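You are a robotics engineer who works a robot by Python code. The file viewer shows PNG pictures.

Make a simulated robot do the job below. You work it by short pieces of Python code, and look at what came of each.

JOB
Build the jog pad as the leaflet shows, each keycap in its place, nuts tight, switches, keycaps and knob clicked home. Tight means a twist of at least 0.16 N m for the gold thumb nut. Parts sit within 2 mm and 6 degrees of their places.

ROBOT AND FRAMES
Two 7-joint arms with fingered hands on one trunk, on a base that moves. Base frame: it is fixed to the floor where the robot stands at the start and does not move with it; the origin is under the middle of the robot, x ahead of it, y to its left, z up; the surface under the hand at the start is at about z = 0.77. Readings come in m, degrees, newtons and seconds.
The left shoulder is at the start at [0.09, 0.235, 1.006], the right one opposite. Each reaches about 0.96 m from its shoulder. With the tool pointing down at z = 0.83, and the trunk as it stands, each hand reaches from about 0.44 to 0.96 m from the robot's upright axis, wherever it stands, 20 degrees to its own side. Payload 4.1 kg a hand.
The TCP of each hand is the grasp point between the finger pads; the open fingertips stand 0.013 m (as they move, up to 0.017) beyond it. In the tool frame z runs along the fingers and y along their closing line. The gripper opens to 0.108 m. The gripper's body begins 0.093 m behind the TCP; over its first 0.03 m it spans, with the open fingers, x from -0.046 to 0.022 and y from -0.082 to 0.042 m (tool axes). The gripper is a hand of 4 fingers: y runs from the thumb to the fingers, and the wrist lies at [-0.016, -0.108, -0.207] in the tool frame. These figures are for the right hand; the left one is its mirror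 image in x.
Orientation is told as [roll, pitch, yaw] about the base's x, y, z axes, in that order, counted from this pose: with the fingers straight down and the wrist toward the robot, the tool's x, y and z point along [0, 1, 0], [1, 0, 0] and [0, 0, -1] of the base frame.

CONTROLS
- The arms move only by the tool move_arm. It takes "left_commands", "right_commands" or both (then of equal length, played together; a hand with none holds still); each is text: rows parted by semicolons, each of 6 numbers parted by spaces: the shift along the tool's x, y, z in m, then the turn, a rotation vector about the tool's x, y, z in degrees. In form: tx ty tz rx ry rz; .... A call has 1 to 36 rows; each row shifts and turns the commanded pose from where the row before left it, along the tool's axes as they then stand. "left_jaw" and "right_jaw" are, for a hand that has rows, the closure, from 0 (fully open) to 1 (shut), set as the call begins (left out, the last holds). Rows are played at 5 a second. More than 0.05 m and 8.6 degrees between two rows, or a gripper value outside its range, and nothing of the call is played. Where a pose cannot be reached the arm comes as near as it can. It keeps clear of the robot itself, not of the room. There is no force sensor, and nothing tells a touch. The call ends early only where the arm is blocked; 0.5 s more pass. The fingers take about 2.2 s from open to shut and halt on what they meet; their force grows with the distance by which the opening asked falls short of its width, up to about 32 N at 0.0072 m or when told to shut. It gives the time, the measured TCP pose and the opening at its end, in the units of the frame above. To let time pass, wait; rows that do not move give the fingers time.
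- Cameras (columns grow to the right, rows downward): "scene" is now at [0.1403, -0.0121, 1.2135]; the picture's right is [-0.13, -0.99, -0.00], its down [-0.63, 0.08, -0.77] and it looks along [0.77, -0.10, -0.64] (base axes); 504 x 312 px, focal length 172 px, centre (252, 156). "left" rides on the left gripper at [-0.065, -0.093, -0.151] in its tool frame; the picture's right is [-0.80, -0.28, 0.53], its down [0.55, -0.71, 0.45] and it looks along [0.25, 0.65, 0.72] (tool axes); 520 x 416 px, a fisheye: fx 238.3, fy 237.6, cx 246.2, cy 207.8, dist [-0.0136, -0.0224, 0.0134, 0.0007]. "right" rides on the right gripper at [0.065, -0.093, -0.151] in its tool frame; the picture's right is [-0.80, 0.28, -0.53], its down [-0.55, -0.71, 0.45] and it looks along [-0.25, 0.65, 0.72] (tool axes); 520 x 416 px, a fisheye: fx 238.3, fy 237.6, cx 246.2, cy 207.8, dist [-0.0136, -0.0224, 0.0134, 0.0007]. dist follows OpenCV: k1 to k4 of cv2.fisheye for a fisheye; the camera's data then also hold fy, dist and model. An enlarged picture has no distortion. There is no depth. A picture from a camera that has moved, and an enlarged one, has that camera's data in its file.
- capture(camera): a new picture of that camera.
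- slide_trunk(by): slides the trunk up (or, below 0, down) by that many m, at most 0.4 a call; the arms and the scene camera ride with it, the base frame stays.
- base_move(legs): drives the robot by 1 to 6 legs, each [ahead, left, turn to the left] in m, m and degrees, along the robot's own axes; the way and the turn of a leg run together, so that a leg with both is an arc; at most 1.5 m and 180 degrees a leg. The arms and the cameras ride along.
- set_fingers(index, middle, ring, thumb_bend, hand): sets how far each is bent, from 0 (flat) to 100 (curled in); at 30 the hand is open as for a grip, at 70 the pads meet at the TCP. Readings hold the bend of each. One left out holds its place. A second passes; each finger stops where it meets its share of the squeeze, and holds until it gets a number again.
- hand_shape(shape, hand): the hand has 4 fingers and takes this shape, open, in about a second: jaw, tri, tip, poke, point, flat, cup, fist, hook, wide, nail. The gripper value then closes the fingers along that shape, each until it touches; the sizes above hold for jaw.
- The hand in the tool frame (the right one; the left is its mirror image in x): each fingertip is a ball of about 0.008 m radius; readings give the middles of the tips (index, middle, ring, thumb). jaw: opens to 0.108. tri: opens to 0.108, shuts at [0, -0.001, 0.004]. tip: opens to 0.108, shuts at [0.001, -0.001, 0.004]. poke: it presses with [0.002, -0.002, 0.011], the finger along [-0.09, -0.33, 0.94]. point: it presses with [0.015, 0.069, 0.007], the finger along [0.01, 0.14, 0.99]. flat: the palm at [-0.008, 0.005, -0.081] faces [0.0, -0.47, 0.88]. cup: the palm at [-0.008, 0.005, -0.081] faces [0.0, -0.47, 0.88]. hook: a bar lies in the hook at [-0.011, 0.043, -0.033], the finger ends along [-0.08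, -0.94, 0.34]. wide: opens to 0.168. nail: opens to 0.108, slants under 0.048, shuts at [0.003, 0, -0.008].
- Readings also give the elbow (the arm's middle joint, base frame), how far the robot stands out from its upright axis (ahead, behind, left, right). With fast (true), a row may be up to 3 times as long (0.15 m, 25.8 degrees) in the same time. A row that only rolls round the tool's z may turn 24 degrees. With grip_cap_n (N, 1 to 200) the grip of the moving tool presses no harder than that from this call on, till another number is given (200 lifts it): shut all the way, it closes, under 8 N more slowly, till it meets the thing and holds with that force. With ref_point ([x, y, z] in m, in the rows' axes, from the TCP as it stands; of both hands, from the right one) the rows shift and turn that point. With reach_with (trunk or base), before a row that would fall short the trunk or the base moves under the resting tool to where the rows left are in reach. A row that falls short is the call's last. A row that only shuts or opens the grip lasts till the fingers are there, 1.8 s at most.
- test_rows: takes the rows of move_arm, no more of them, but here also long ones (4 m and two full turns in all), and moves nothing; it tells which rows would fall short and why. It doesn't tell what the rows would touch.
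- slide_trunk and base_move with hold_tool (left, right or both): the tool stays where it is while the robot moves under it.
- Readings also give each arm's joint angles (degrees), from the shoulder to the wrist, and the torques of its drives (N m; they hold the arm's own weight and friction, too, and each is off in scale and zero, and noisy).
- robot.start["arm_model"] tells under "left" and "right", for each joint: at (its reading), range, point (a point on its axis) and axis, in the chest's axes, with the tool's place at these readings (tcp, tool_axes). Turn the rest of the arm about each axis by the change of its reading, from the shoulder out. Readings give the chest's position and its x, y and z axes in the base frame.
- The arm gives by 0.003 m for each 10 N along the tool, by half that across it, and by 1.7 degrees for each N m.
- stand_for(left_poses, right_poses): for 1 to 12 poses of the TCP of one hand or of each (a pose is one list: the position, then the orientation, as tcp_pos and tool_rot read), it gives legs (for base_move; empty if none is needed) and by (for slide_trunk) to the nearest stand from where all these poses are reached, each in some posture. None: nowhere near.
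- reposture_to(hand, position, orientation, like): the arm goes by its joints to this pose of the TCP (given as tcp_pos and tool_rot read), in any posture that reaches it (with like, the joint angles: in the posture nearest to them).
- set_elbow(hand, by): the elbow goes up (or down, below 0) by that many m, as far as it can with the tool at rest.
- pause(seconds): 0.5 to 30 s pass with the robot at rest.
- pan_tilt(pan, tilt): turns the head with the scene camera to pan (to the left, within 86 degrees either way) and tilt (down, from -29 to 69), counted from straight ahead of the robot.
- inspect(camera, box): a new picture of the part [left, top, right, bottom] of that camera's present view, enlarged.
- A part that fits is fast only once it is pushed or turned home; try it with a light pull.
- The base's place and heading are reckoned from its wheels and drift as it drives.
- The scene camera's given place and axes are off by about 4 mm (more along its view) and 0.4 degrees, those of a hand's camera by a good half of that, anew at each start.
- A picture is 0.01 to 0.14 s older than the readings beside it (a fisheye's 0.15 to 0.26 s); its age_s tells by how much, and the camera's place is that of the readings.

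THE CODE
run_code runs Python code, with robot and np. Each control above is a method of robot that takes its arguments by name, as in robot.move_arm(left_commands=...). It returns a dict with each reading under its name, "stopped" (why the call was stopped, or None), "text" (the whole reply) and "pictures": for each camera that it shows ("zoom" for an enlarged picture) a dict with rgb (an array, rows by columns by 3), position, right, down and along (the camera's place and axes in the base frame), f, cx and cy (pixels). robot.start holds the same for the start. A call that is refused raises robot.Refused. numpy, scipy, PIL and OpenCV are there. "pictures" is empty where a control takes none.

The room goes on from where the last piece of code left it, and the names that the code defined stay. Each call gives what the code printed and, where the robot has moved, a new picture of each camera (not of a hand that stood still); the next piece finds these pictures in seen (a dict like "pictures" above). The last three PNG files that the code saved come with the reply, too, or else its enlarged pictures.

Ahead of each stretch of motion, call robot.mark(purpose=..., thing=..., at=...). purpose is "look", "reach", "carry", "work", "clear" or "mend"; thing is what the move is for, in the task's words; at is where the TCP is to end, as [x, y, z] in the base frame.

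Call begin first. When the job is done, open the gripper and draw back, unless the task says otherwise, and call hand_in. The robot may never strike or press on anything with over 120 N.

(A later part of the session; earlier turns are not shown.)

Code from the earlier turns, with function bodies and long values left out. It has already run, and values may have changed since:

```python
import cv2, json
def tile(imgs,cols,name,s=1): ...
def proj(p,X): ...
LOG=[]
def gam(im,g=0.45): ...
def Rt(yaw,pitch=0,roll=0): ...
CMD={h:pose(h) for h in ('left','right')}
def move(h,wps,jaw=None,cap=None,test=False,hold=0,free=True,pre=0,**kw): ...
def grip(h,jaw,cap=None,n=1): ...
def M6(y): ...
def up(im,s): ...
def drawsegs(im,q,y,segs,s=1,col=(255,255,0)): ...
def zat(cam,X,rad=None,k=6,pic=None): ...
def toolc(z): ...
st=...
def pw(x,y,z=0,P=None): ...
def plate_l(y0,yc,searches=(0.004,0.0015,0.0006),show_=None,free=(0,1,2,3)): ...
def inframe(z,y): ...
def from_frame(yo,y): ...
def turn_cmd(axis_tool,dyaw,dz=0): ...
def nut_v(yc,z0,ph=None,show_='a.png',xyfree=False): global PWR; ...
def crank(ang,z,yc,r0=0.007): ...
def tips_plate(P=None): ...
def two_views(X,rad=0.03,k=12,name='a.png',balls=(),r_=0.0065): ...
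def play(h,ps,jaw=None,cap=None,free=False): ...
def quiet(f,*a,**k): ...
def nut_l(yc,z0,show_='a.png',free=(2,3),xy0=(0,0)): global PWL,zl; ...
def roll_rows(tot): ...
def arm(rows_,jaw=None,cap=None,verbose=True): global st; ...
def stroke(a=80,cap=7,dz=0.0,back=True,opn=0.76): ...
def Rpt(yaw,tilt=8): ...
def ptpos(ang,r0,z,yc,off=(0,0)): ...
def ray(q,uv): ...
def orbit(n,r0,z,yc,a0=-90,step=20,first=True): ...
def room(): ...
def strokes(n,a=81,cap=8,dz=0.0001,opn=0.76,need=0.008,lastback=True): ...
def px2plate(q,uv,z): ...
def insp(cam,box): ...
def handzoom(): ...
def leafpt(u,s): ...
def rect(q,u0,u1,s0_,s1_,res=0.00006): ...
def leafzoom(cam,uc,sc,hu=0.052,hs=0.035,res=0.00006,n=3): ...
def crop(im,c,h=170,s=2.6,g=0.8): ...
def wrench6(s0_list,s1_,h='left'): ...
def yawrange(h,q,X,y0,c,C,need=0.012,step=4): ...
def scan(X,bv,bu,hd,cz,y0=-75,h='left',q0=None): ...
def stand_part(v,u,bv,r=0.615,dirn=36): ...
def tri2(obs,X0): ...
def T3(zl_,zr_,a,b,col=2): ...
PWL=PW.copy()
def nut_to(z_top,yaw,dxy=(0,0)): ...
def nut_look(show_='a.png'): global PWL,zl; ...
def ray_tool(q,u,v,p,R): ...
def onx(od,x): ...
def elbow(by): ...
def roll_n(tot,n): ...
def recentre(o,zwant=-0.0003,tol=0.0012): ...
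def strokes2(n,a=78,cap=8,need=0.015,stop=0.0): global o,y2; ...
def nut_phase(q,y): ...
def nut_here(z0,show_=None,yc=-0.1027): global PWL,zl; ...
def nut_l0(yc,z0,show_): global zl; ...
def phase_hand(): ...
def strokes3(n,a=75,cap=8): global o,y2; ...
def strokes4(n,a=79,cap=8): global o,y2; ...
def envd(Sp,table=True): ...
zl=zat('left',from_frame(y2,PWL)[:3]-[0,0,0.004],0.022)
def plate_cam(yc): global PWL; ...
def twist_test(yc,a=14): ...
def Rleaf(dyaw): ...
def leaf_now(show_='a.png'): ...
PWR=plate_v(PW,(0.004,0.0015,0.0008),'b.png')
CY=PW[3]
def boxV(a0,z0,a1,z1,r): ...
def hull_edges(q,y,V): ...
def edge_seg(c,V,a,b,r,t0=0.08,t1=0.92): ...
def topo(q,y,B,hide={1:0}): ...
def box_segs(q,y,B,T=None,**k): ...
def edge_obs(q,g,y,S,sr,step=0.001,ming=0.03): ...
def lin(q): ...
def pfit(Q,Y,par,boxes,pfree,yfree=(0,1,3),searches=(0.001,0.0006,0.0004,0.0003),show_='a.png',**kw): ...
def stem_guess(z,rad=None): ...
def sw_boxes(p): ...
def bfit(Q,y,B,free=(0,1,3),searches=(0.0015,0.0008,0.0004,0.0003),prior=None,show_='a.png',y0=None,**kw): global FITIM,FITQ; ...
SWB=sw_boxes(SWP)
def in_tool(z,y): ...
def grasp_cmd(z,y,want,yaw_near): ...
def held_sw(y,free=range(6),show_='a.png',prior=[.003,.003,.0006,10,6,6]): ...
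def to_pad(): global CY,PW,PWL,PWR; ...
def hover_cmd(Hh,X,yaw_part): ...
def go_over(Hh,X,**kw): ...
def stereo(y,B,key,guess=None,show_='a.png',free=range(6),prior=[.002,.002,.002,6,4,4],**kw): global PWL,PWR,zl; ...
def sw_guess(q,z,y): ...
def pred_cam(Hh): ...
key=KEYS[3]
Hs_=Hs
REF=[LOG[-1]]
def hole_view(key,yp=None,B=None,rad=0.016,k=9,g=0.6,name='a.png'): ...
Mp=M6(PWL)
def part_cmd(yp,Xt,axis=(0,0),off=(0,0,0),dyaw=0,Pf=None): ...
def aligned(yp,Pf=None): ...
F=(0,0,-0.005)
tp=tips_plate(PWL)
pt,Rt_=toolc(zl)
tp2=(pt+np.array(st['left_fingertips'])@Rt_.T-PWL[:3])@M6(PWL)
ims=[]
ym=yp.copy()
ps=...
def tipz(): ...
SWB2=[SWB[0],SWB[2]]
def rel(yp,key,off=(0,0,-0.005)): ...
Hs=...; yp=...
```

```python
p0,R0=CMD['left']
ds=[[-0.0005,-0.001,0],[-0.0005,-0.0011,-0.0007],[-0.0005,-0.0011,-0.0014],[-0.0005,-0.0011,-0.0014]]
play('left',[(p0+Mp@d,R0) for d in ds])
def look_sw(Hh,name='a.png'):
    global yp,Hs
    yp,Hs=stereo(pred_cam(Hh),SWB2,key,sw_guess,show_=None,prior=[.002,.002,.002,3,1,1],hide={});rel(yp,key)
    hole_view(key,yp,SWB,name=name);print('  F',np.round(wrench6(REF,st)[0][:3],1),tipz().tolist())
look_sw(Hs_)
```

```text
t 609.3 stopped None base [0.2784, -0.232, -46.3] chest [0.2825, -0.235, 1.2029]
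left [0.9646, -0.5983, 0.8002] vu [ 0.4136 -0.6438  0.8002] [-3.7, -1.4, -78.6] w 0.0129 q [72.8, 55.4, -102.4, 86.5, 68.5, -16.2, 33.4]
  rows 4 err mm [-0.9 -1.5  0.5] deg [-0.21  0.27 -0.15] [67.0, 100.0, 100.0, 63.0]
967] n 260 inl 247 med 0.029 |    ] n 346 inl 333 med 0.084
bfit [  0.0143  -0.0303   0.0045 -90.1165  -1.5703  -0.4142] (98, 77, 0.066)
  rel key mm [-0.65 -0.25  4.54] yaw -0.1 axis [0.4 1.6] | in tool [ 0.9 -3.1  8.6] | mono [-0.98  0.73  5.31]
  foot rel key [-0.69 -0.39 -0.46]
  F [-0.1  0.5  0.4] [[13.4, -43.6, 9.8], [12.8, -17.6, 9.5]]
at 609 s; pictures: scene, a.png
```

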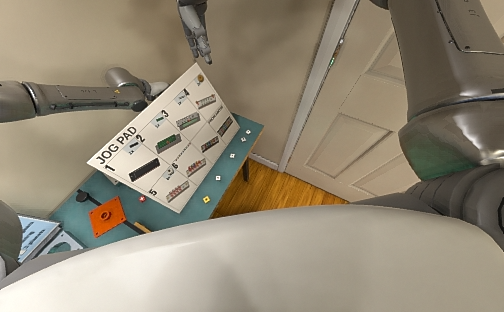

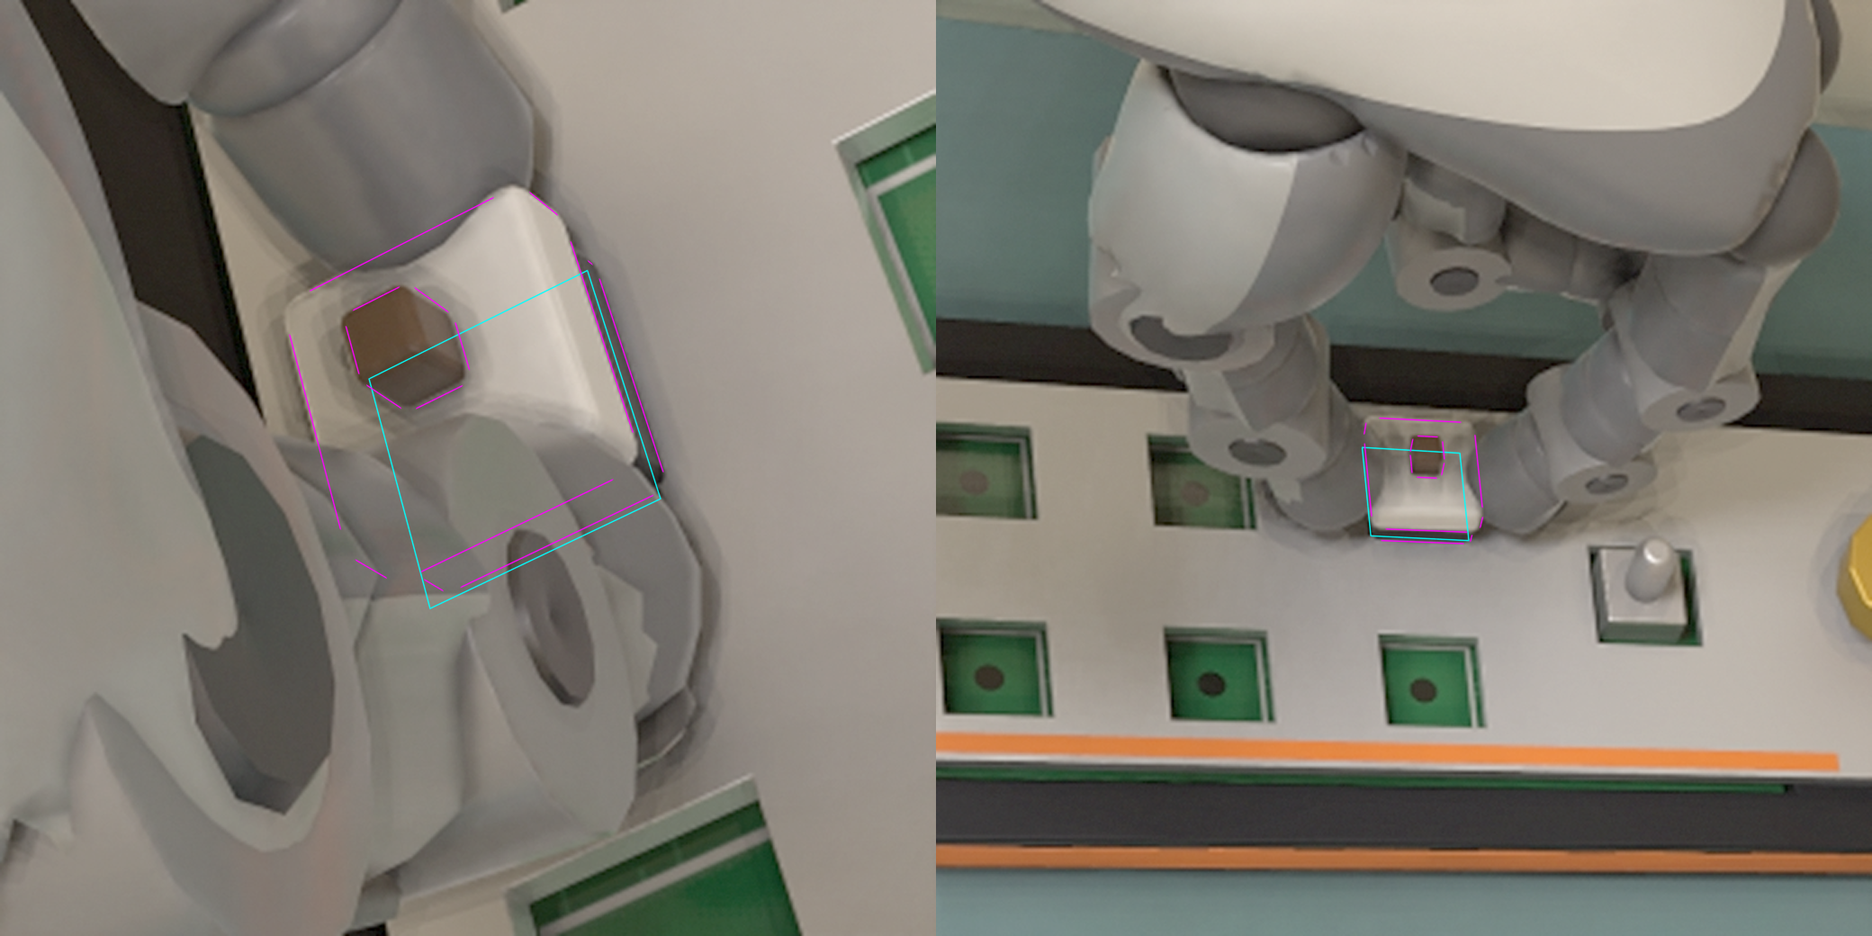

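```python
p0,R0=CMD['left']
ds=[[0.0002,0.0002,-0.0003],[0.0005,0.0004,-0.0005],[0.0008,0.0007,-0.0007],[0.0010,0.0009,-0.001],[0.0010,0.0009,-0.001]]
play('left',[(p0+Mp@d,R0) for d in ds])
look_sw(Hs_)
```

```text
t 610.4 stopped None base [0.2784, -0.232, -46.3] chest [0.2822, -0.235, 1.203]
left [0.9674, -0.5969, 0.7994] vu [ 0.4166 -0.6427  0.7994] [-3.7, -1.4, -78.6] w 0.013 q [72.7, 55.4, -102.4, 86.4, 68.6, -16.1, 33.3]
  rows 5 err mm [ 1.  -1.1  0.7] deg [-0.21  0.27 -0.15] [67.0, 100.0, 100.0, 63.0]
157 ] n 253 inl 240 med 0.03 |    ] n 348 inl 332 med 0.085
bfit [  0.015   -0.0296   0.0039 -89.4107  -1.9863  -2.3606] (100, 81, 0.048)
  rel key mm [-0.01  0.39  3.88] yaw 0.6 axis [2.3 2. ] | in tool [ 0.5 -3.1  8.3] | mono [-0.19  1.09  4.17]
  foot rel key [-0.22  0.21 -1.11]
  F [ 0.2 -0.1  1.6] [[14.4, -43.0, 8.9], [13.8, -17.0, 8.5]]
at 610 s; pictures: scene, a.png
```

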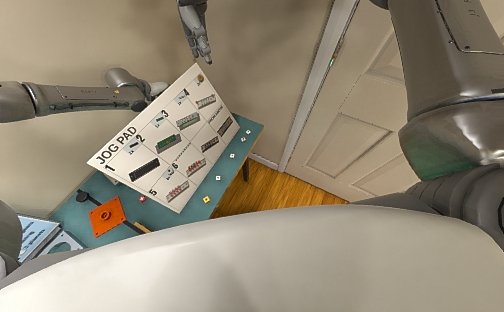

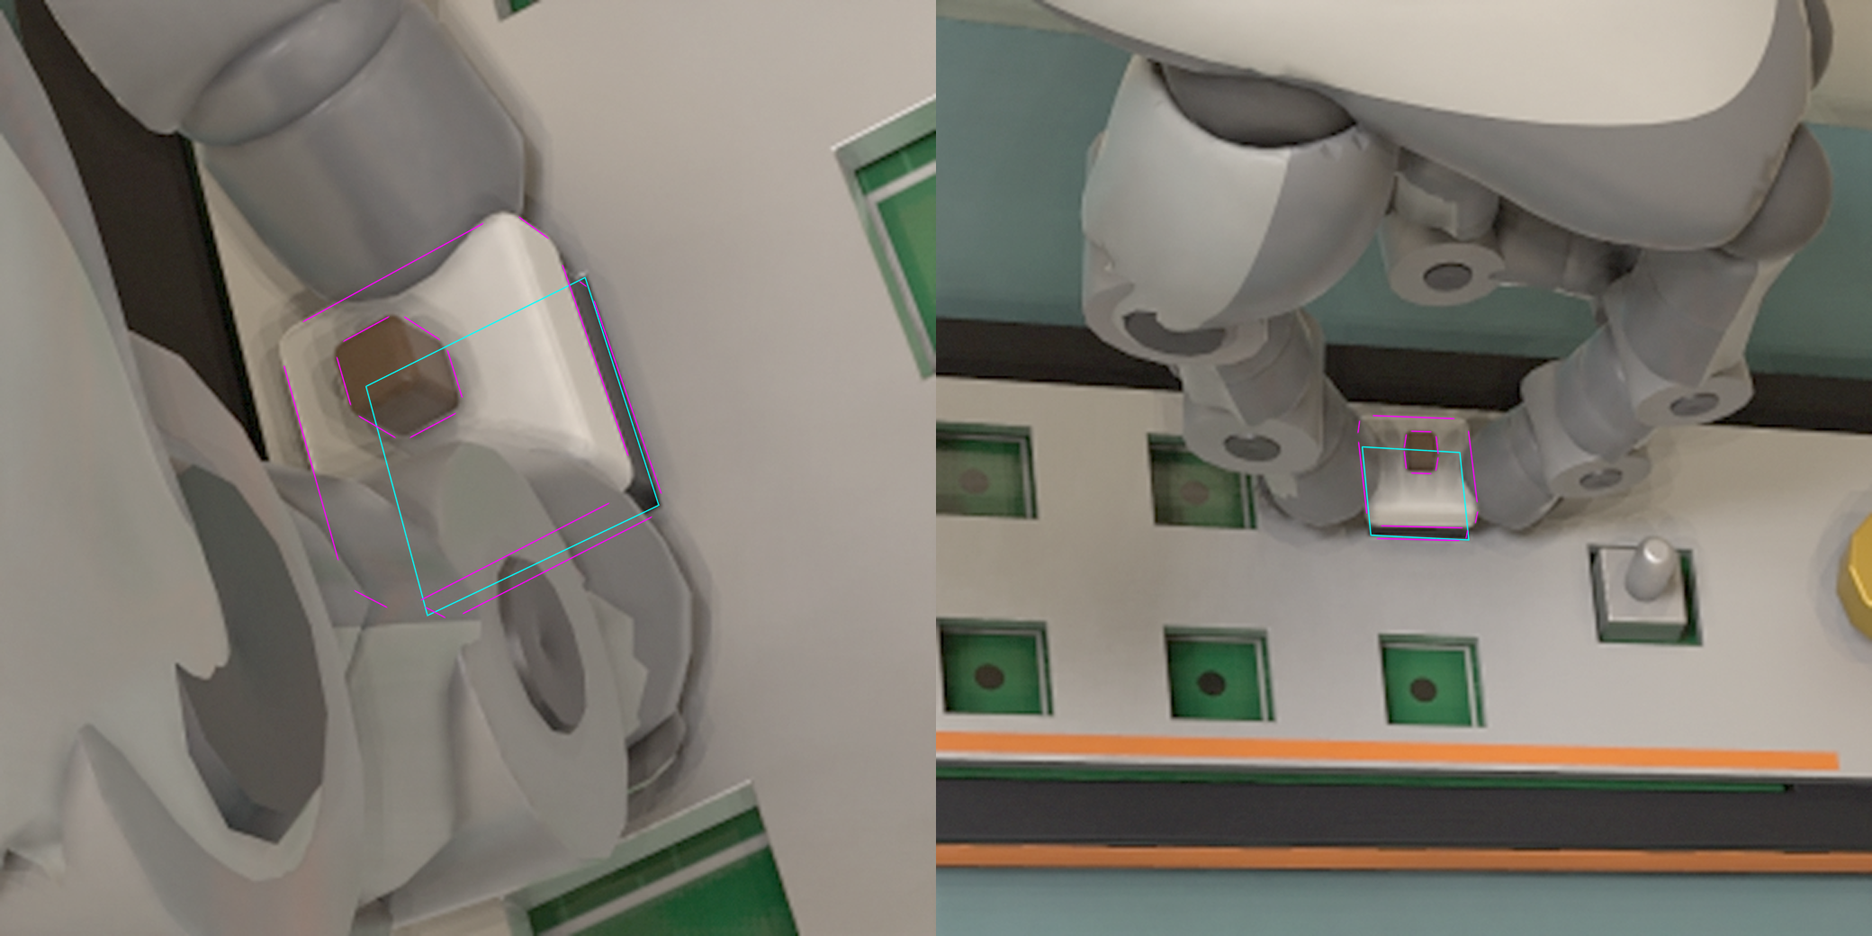

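```python
p0,R0=CMD['left']
robot.mark(purpose='clear',thing='switch',at=[float(x) for x in np.round(p0+[0,0,0.014],4)])
grip('left',0.81,5)
move('left',[(p0+[0,0,0.014],Rt(CY-88))],v=0.007,w=3,free=False,hold=1)
y0=from_frame(np.array([*key,0.002,-90,0,0]),PWL)
yp,_=stereo(y0,SWB2,key,sw_guess,show_=None,prior=[.002,.002,.004,3,4,4],hide={});rel(yp,key)
hole_view(key,yp,SWB);print(tipz().tolist(),room())
```

```text
t 611.7 stopped None base [0.2784, -0.232, -46.3] chest [0.2823, -0.235, 1.2029]
left [0.9674, -0.5968, 0.7993] vu [ 0.4166 -0.6426  0.7993] [-3.7, -1.4, -78.6] w 0.0217 q [72.7, 55.4, -102.5, 86.4, 68.6, -16.1, 33.3]
   [64.0, 100.0, 100.0, 60.0] [[-0.0011, 0.0155, 0.0036], [0.0095, -0.0033, -0.0621], [0.0275, -0.0049, -0.0692], [0.0008, -0.0201, 0.0028]]
t 613.2 stopped None base [0.2784, -0.232, -46.3] chest [0.2825, -0.2351, 1.2029]
left [0.9657, -0.5971, 0.8124] vu [ 0.4149 -0.6427  0.8124] [-0.1, -0.1, -79.9] w 0.0218 q [73.8, 56.2, -101.8, 88.6, 64.0, -20.2, 35.4]
  rows 6 err mm [-0.7 -1.3 -0.3] deg [-0.12  0.08 -0.07] [62.0, 94.0, 95.0, 62.0]
1485] n 281 inl 276 med 0.03 |    ] n 354 inl 328 med 0.088
bfit [  0.015   -0.0298   0.002  -89.8138   0.3934   0.0348] (120, 104, 0.042)
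  rel key mm [-0.02  0.23  2.04] yaw 0.2 axis [-0.  -0.4] | in tool [-0.5 -2.4 24. ] | mono [ 0.15 -0.08  1.5 ]
  foot rel key [-0.02  0.26 -2.96]
[[15.4, -49.8, 21.7], [15.8, -13.6, 22.6]] (0.033, 'back')
at 613 s; pictures: scene, left, a.png
```

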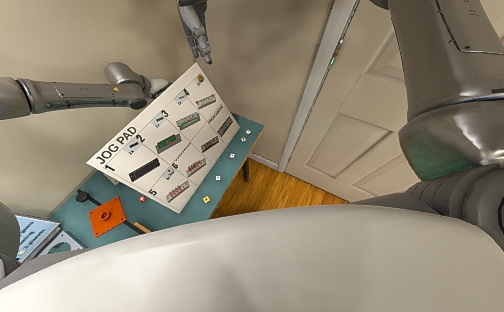

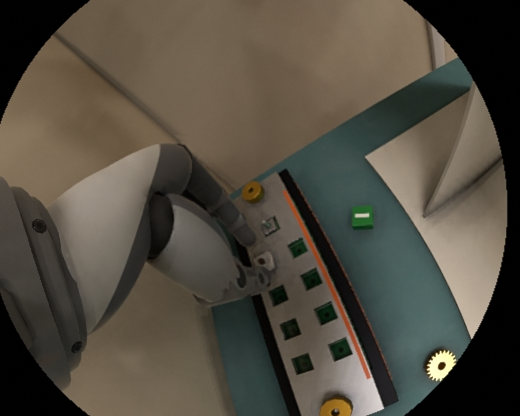

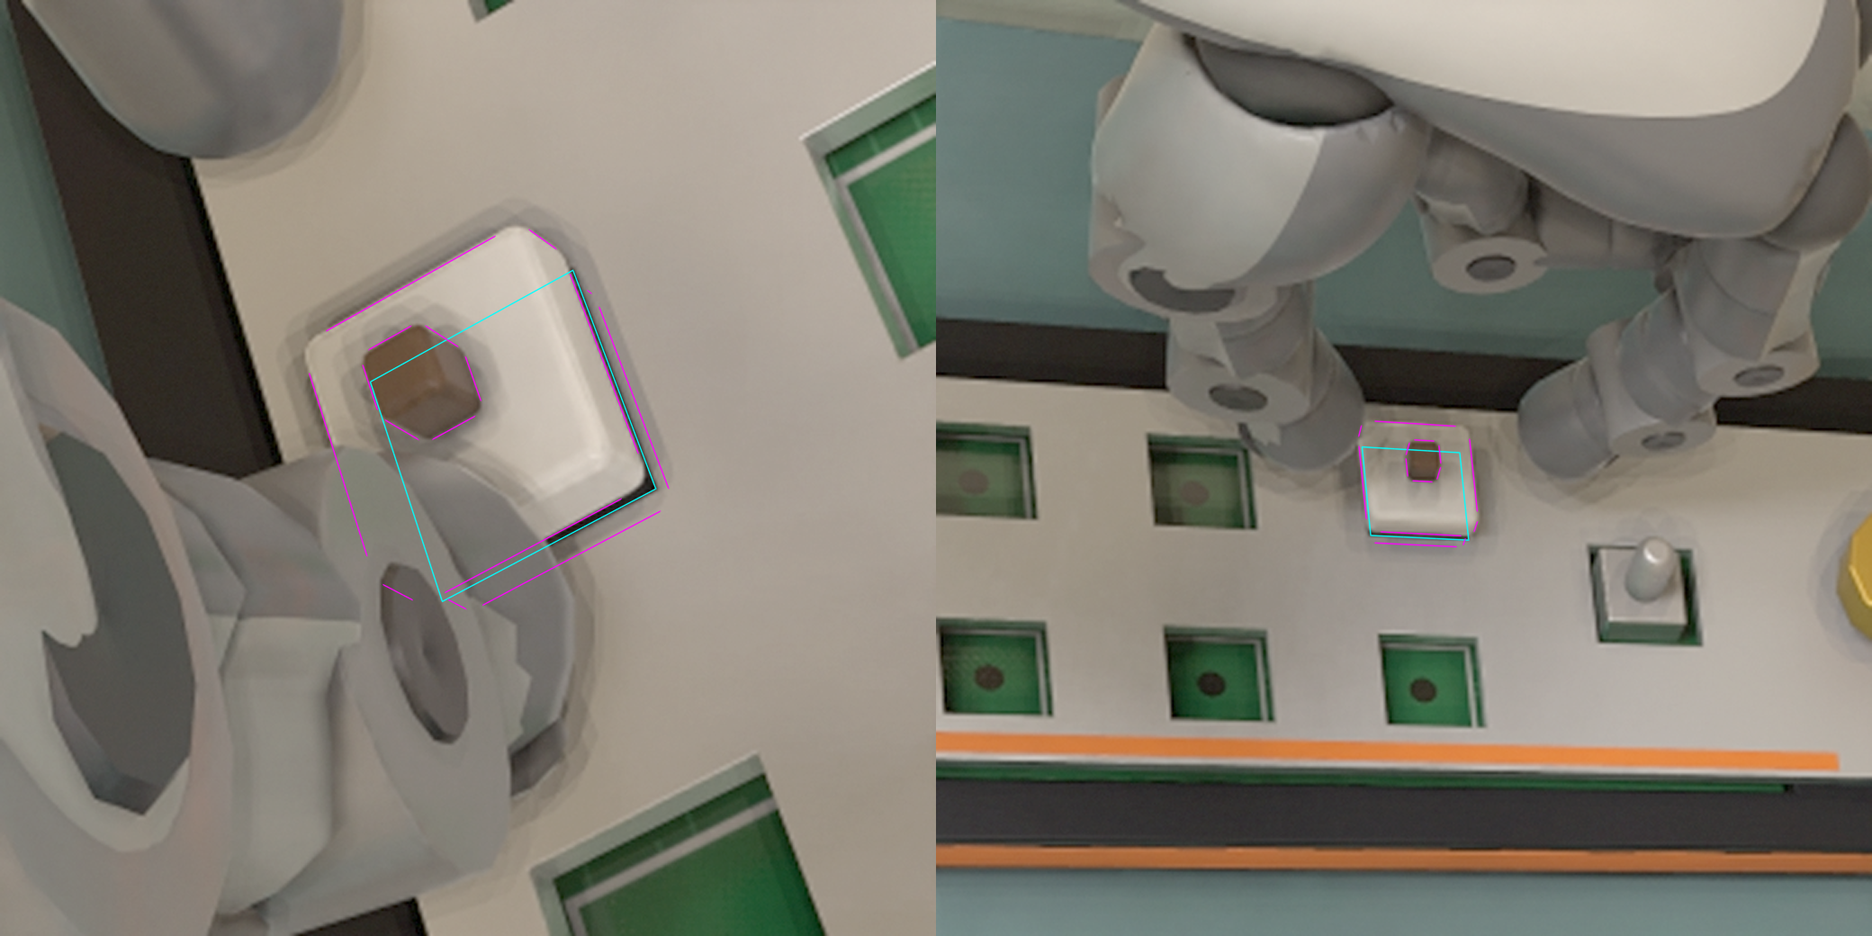

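```python
p0,R0=CMD['left'];t_=tipz();mid=t_.mean(0)/1000
d=Mp@[key[0]-mid[0],key[1]+0.001-mid[1],0.0165-mid[2]];print(d)
robot.mark(purpose='work',thing='switch',at=[float(x) for x in np.round(p0+d+[0,0,-0.006],4)])
move('left',[(p0+d,R0)],v=0.004,free=False,jaw=0.9,cap=2)
grip('left',1.0,2);REF=[LOG[-1]]
zl=zat('left',pw(*key,0.004,PWL),0.03);print(tipz().tolist())
hole_view(key,None,None,name='b.png')
p0,R0=CMD['left']
play('left',[(p0+[0,0,-z_],R0) for z_ in (0.0015,0.003,0.0045,0.006,0.006)])
yp,_=stereo(from_frame(np.array([*key,0.001,-90,0,0]),PWL),SWB2,key,None,show_=None,prior=[.001,.001,.004,1,1,1],hide={})
hole_view(key,yp,SWB);print(tipz().tolist(),np.round(wrench6(REF,st)[0][:3],1))
```

```text
[-0.0009  0.0026 -0.0057]
t 614.6 stopped None base [0.2784, -0.232, -46.3] chest [0.2825, -0.2351, 1.2029]
left [0.9632, -0.5947, 0.8058] vu [ 0.4126 -0.6401  0.8058] [-0.1, -0.1, -79.9] w 0.0096 q [72.7, 56.1, -101.3, 88.6, 62.6, -20.1, 36.1]
  rows 4 err mm [-2.3 -1.5 -1.2] deg [-0.12  0.08 -0.07] [66.0, 93.0, 95.0, 67.0]
t 615.5 stopped None base [0.2784, -0.232, -46.3] chest [0.2824, -0.2351, 1.2029]
left [0.9632, -0.5948, 0.806] vu [ 0.4126 -0.6402  0.806 ] [-0.1, -0.2, -79.9] w 0.0004 q [72.7, 56.1, -101.3, 88.6, 62.6, -20.1, 36.1]
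   [69.0, 94.0, 96.0, 70.0] [[-0.0028, 0.0066, 0.0051], [0.0087, -0.0038, -0.0527], [0.0275, -0.007, -0.0621], [-0.0005, -0.0072, 0.003]]
[[11.9, -33.7, 14.5], [13.6, -19.9, 16.6]]
t 616.6 stopped None base [0.2784, -0.232, -46.3] chest [0.2817, -0.2358, 1.2035]
left [0.9644, -0.5941, 0.8041] vu [ 0.4139 -0.6396  0.8041] [-0.2, -0.2, -79.8] w 0.0004 q [72.3, 55.8, -101.2, 88.1, 62.3, -19.8, 36.1]
  rows 5 err mm [-1.1 -0.9  3.1] deg [-0.23  0.16  0.03] [68.0, 95.0, 97.0, 70.0]
814] n 270 inl 270 med 0.029 |    ] n 341 inl 319 med 0.089
bfit [  0.0139  -0.033    0.0033 -90.6805 -12.2324 -11.6773] (49, 25, 0.129)
  rel key mm [-1.09 -3.04  3.31] yaw -0.7 axis [11.7 11.7] | in tool [-0.5  2.6 13.9] | mono [-0.24 -3.96  0.26]
[[11.9, -37.1, 12.2], [13.7, -23.2, 14.3]] [-0.3 -0.8  5.8]
at 617 s; pictures: scene, left, b.png, a.png
```

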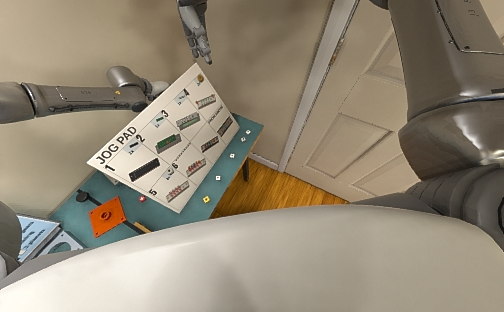

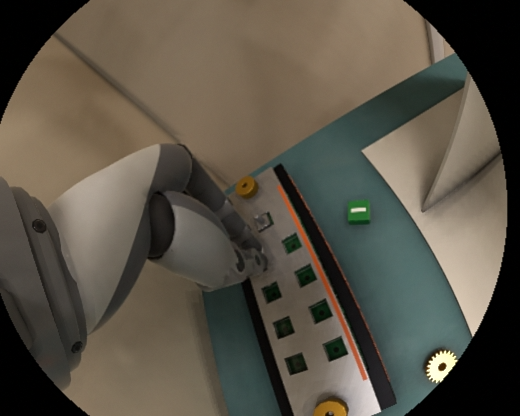

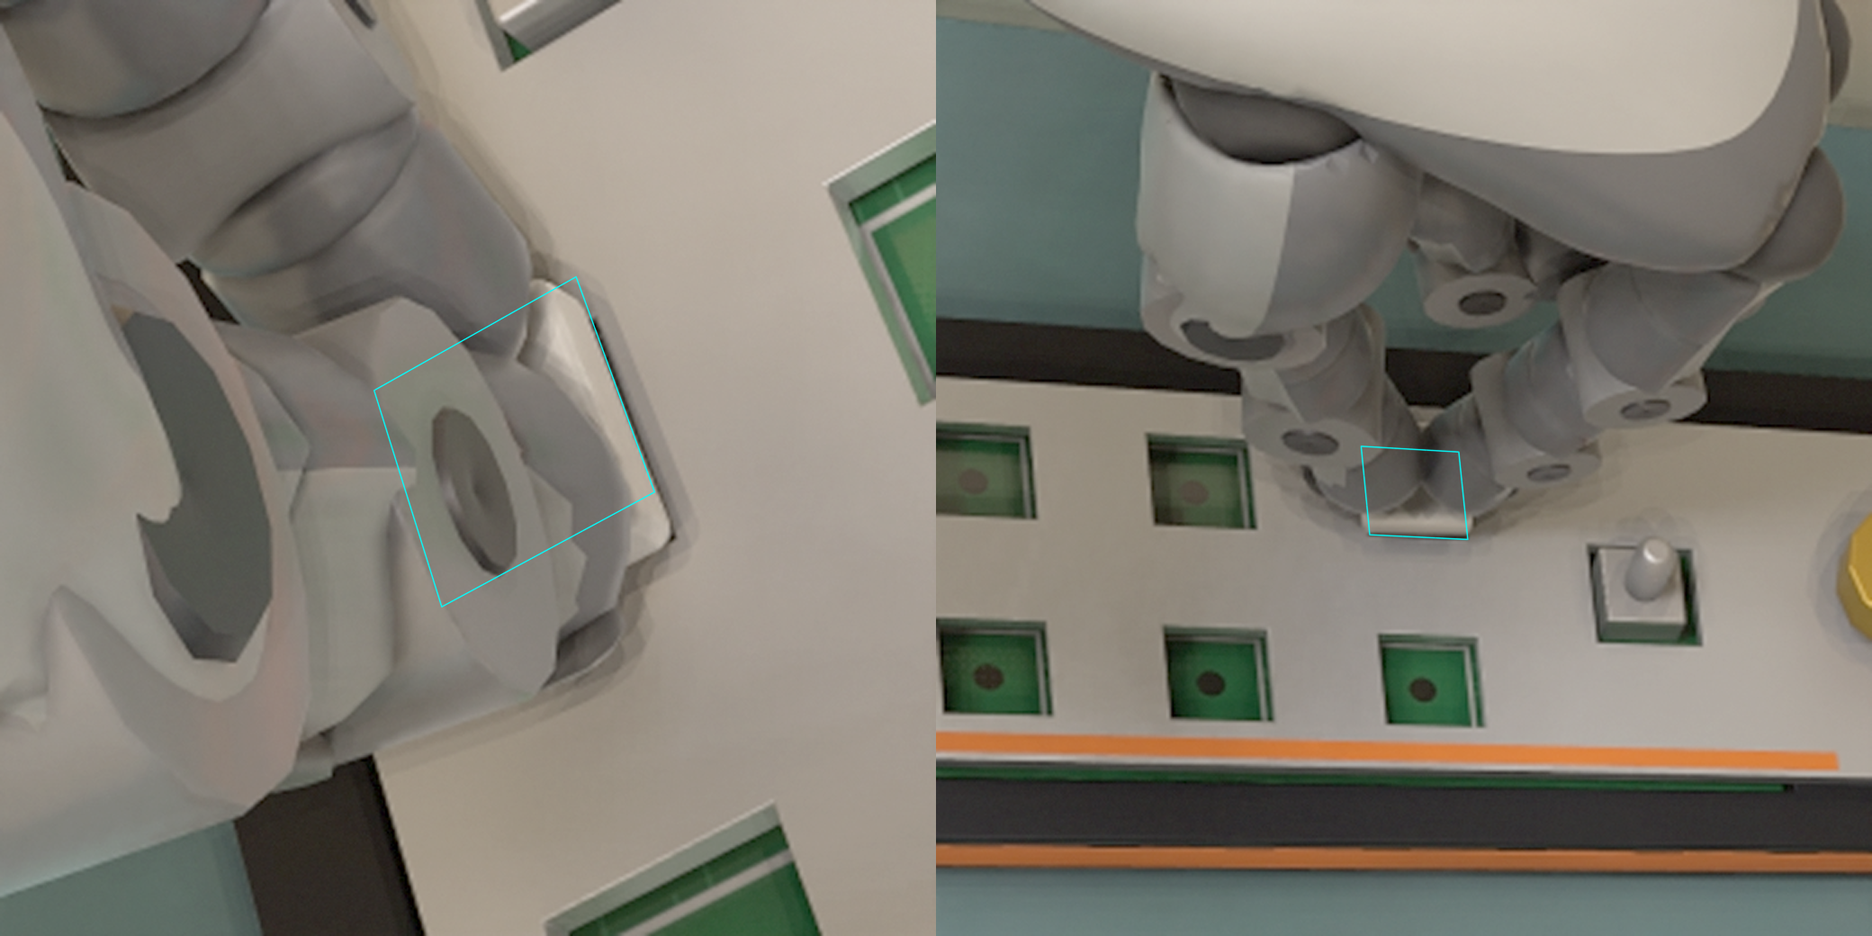

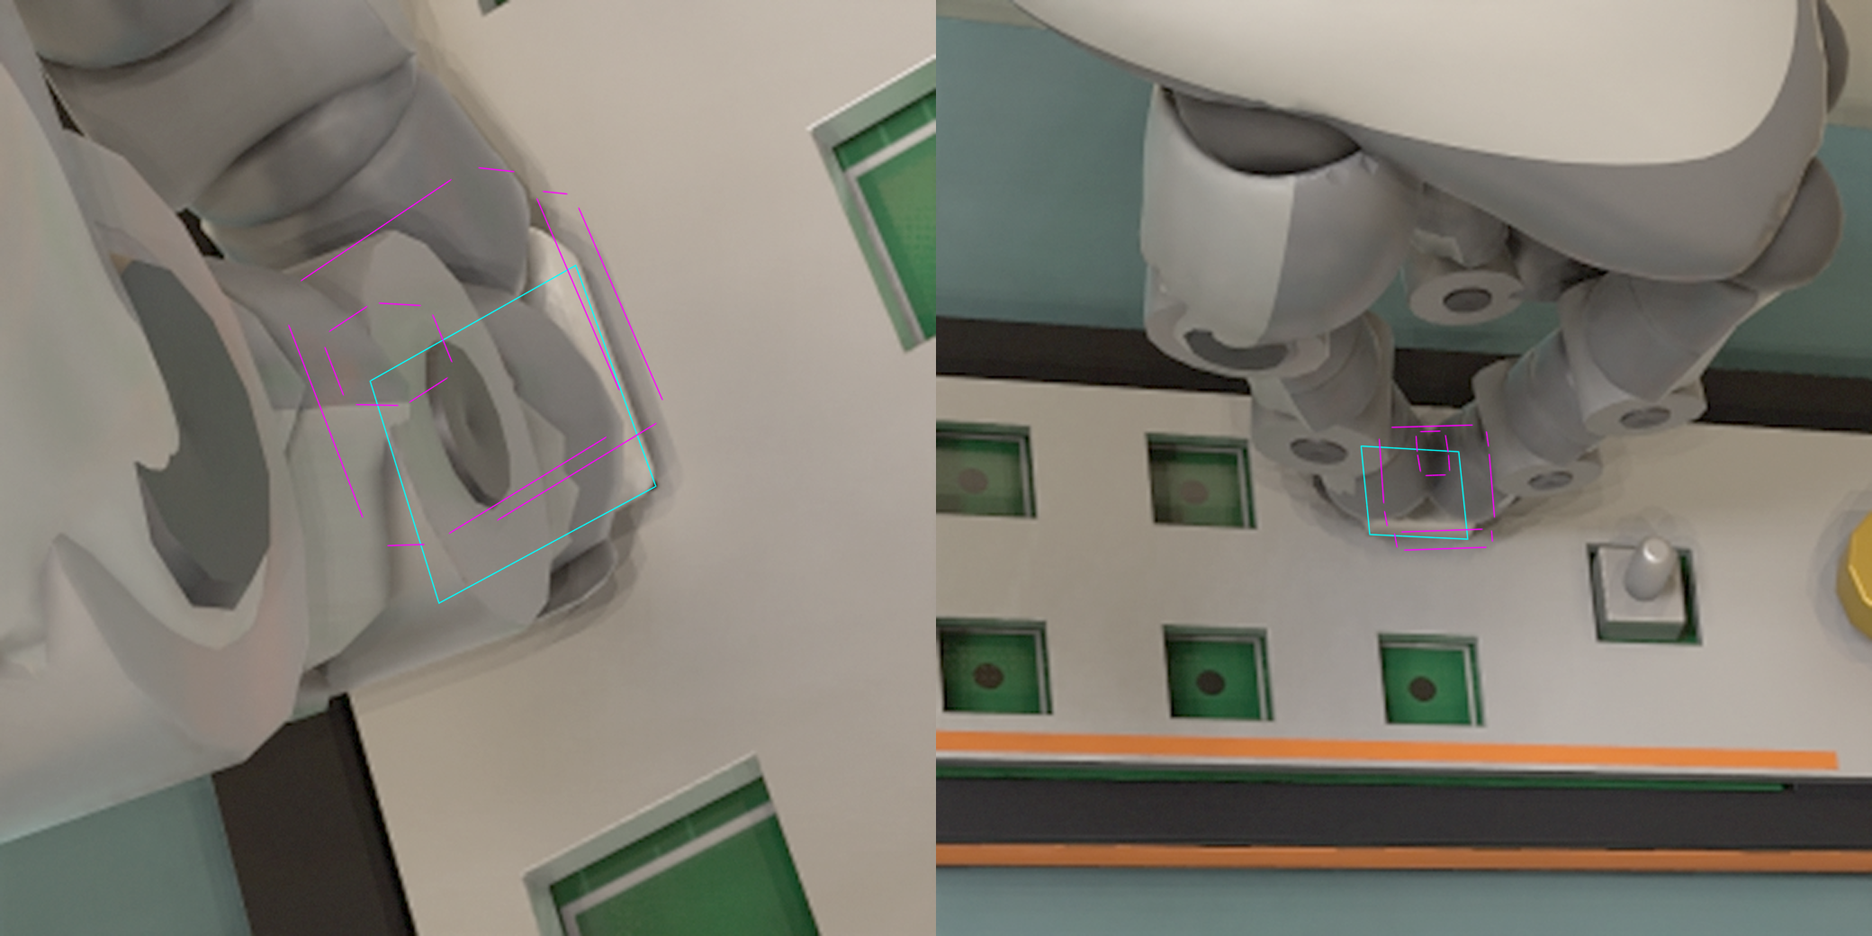

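```python
p1,R0=CMD['left']
play('left',[(p1+[0,0,-z_],R0) for z_ in (0.0015,0.003,0.003)]);print(np.round(wrench6(REF,st)[0][:3],1))
hole_view(key,None,None,name='b.png')
play('left',[(p1+[0,0,z_],R0) for z_ in (0,0.003,0.005,0.006,0.006)]);print(np.round(wrench6(REF,st)[0][:3],1))
PWL=quiet(plate_l,PWL,key[1],(0.002,0.001,0.0005),None,range(6))[0];zl=zat('left',pw(*key,0.004,PWL),0.03);print(tipz().tolist())
hole_view(key,np.array([*key,0,-90,0,0]),SWB)
```

```text
t 617.3 stopped None base [0.2784, -0.232, -46.3] chest [0.2812, -0.2353, 1.2035]
left [0.9643, -0.5947, 0.8037] vu [ 0.4137 -0.6402  0.8037] [-0.1, -0.3, -79.8] w 0.0004 q [72.2, 55.6, -101.1, 87.9, 62.3, -19.7, 36.0]
  rows 3 err mm [-1.2 -1.5  5.7] deg [-0.31  0.05  0.03] [69.0, 95.0, 97.0, 70.0]
[-0.8 -0.  10. ]
t 618.4 stopped None base [0.2784, -0.232, -46.3] chest [0.2828, -0.2356, 1.2023]
left [0.965, -0.5935, 0.8068] vu [ 0.4145 -0.6391  0.8068] [-0.2, -0.1, -79.8] w 0.0004 q [72.6, 56.1, -101.2, 88.5, 62.7, -20.1, 35.9]
  rows 5 err mm [-0.5 -0.3 -0.2] deg [-0.13  0.18  0.03] [69.0, 96.0, 97.0, 70.0]
[-0.6 -1.3 -0.6]
[[12.1, -36.6, 14.5], [13.9, -22.7, 16.6]]
at 618 s; pictures: scene, b.png, a.png
```

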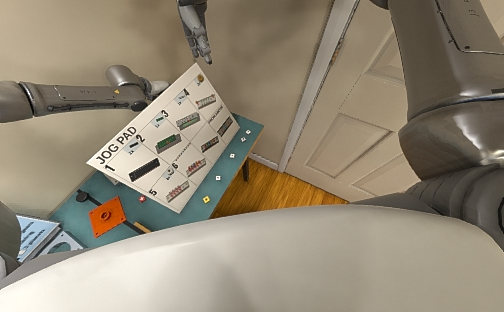

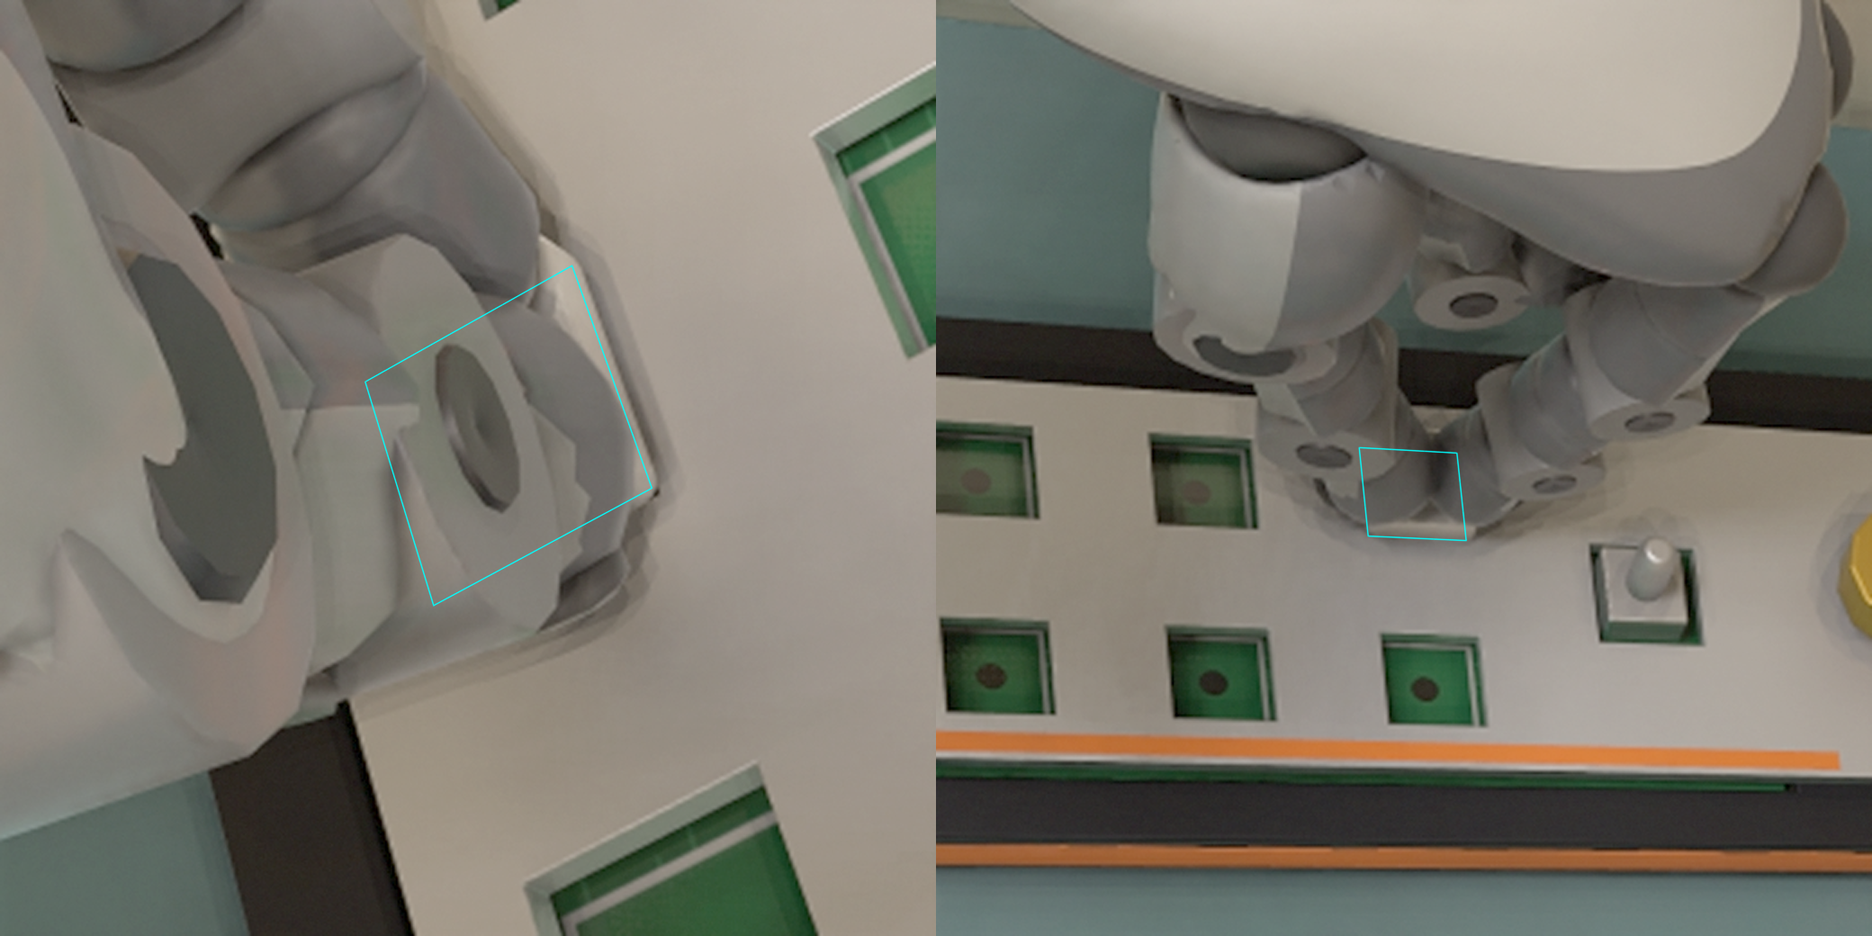

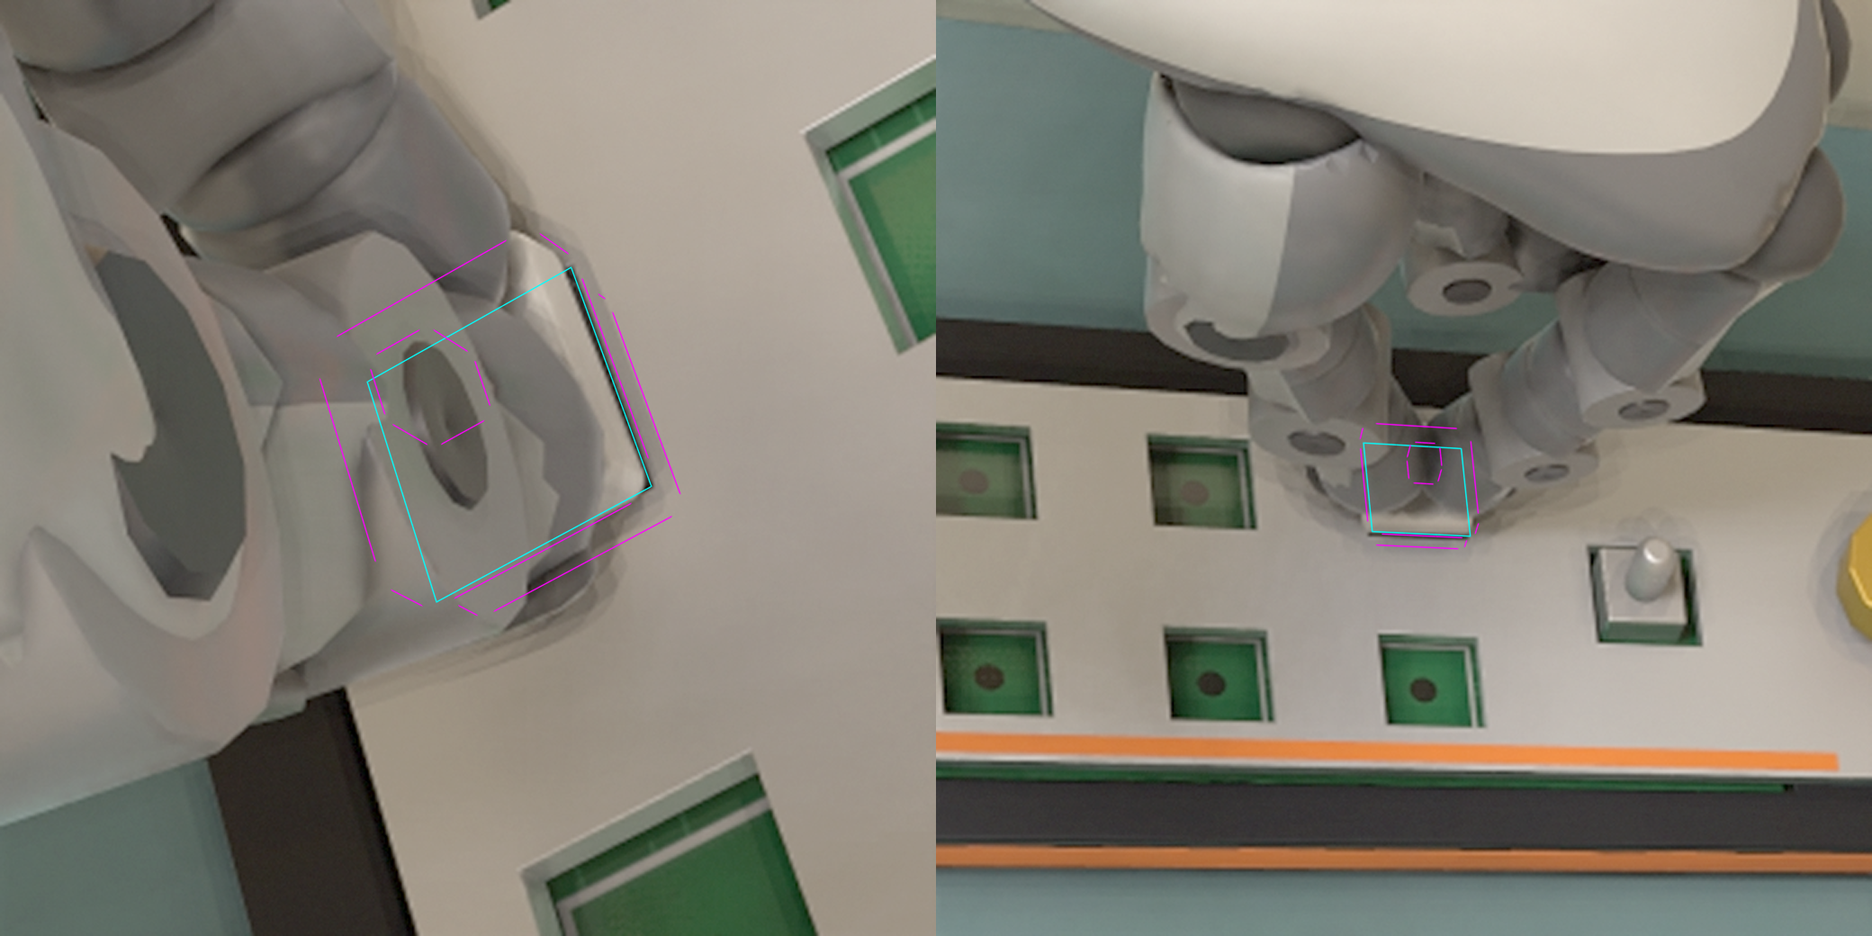

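```python
def gap_view(name='a.png',B=SWB2,zs=(0,)):
    global PWL,zl
    PWL=quiet(plate_l,PWL,key[1],(0.002,0.001,0.0005),None,range(6))[0];zl=zat('left',pw(*key,0.004,PWL),0.03)
    z=zat('left',pw(key[0]-0.007,key[1],0.001,PWL),k=14);q=inframe(z,PWL);a=up(gam(z['rgb'],0.8),2);b=a.copy();y_=np.array([*key,0,-90,0,0]);drawsegs(b,q,y_,box_segs(q,y_,B,hide={}),2,(255,0,255))
    tile([a,b],2,name,0.7);print('  tips',tipz().tolist(),'F',np.round(wrench6(REF,st)[0][:3],1))
REF=[LOG[-1]];gap_view('c.png')
p0,R0=CMD['left'];p0=p0+Mp@[0.001,0,0]
play('left',[(p0+[0,0,-z_],R0) for z_ in (0.003,0.006,0.009,0.011,0.013,0.013)])
gap_view()
```

```text
tips [[12.1, -36.6, 14.5], [13.9, -22.7, 16.6]] F [0. 0. 0.]
t 619.8 stopped None base [0.2784, -0.232, -46.3] chest [0.2798, -0.2349, 1.2016]
left [0.9654, -0.5971, 0.803] vu [ 0.4146 -0.6427  0.803 ] [-0.2, -0.5, -79.8] w 0.0004 q [72.9, 55.4, -102.4, 87.3, 62.5, -18.7, 36.4]
  rows 6 err mm [-1.1 -4.   9. ] deg [-0.53  0.11  0.03] [70.0, 96.0, 97.0, 71.0]
  tips [[13.7, -37.9, 12.3], [13.8, -24.2, 13.2]] F [-0.7 -0.3 16.5]
at 620 s; pictures: scene, left, c.png, a.png
```

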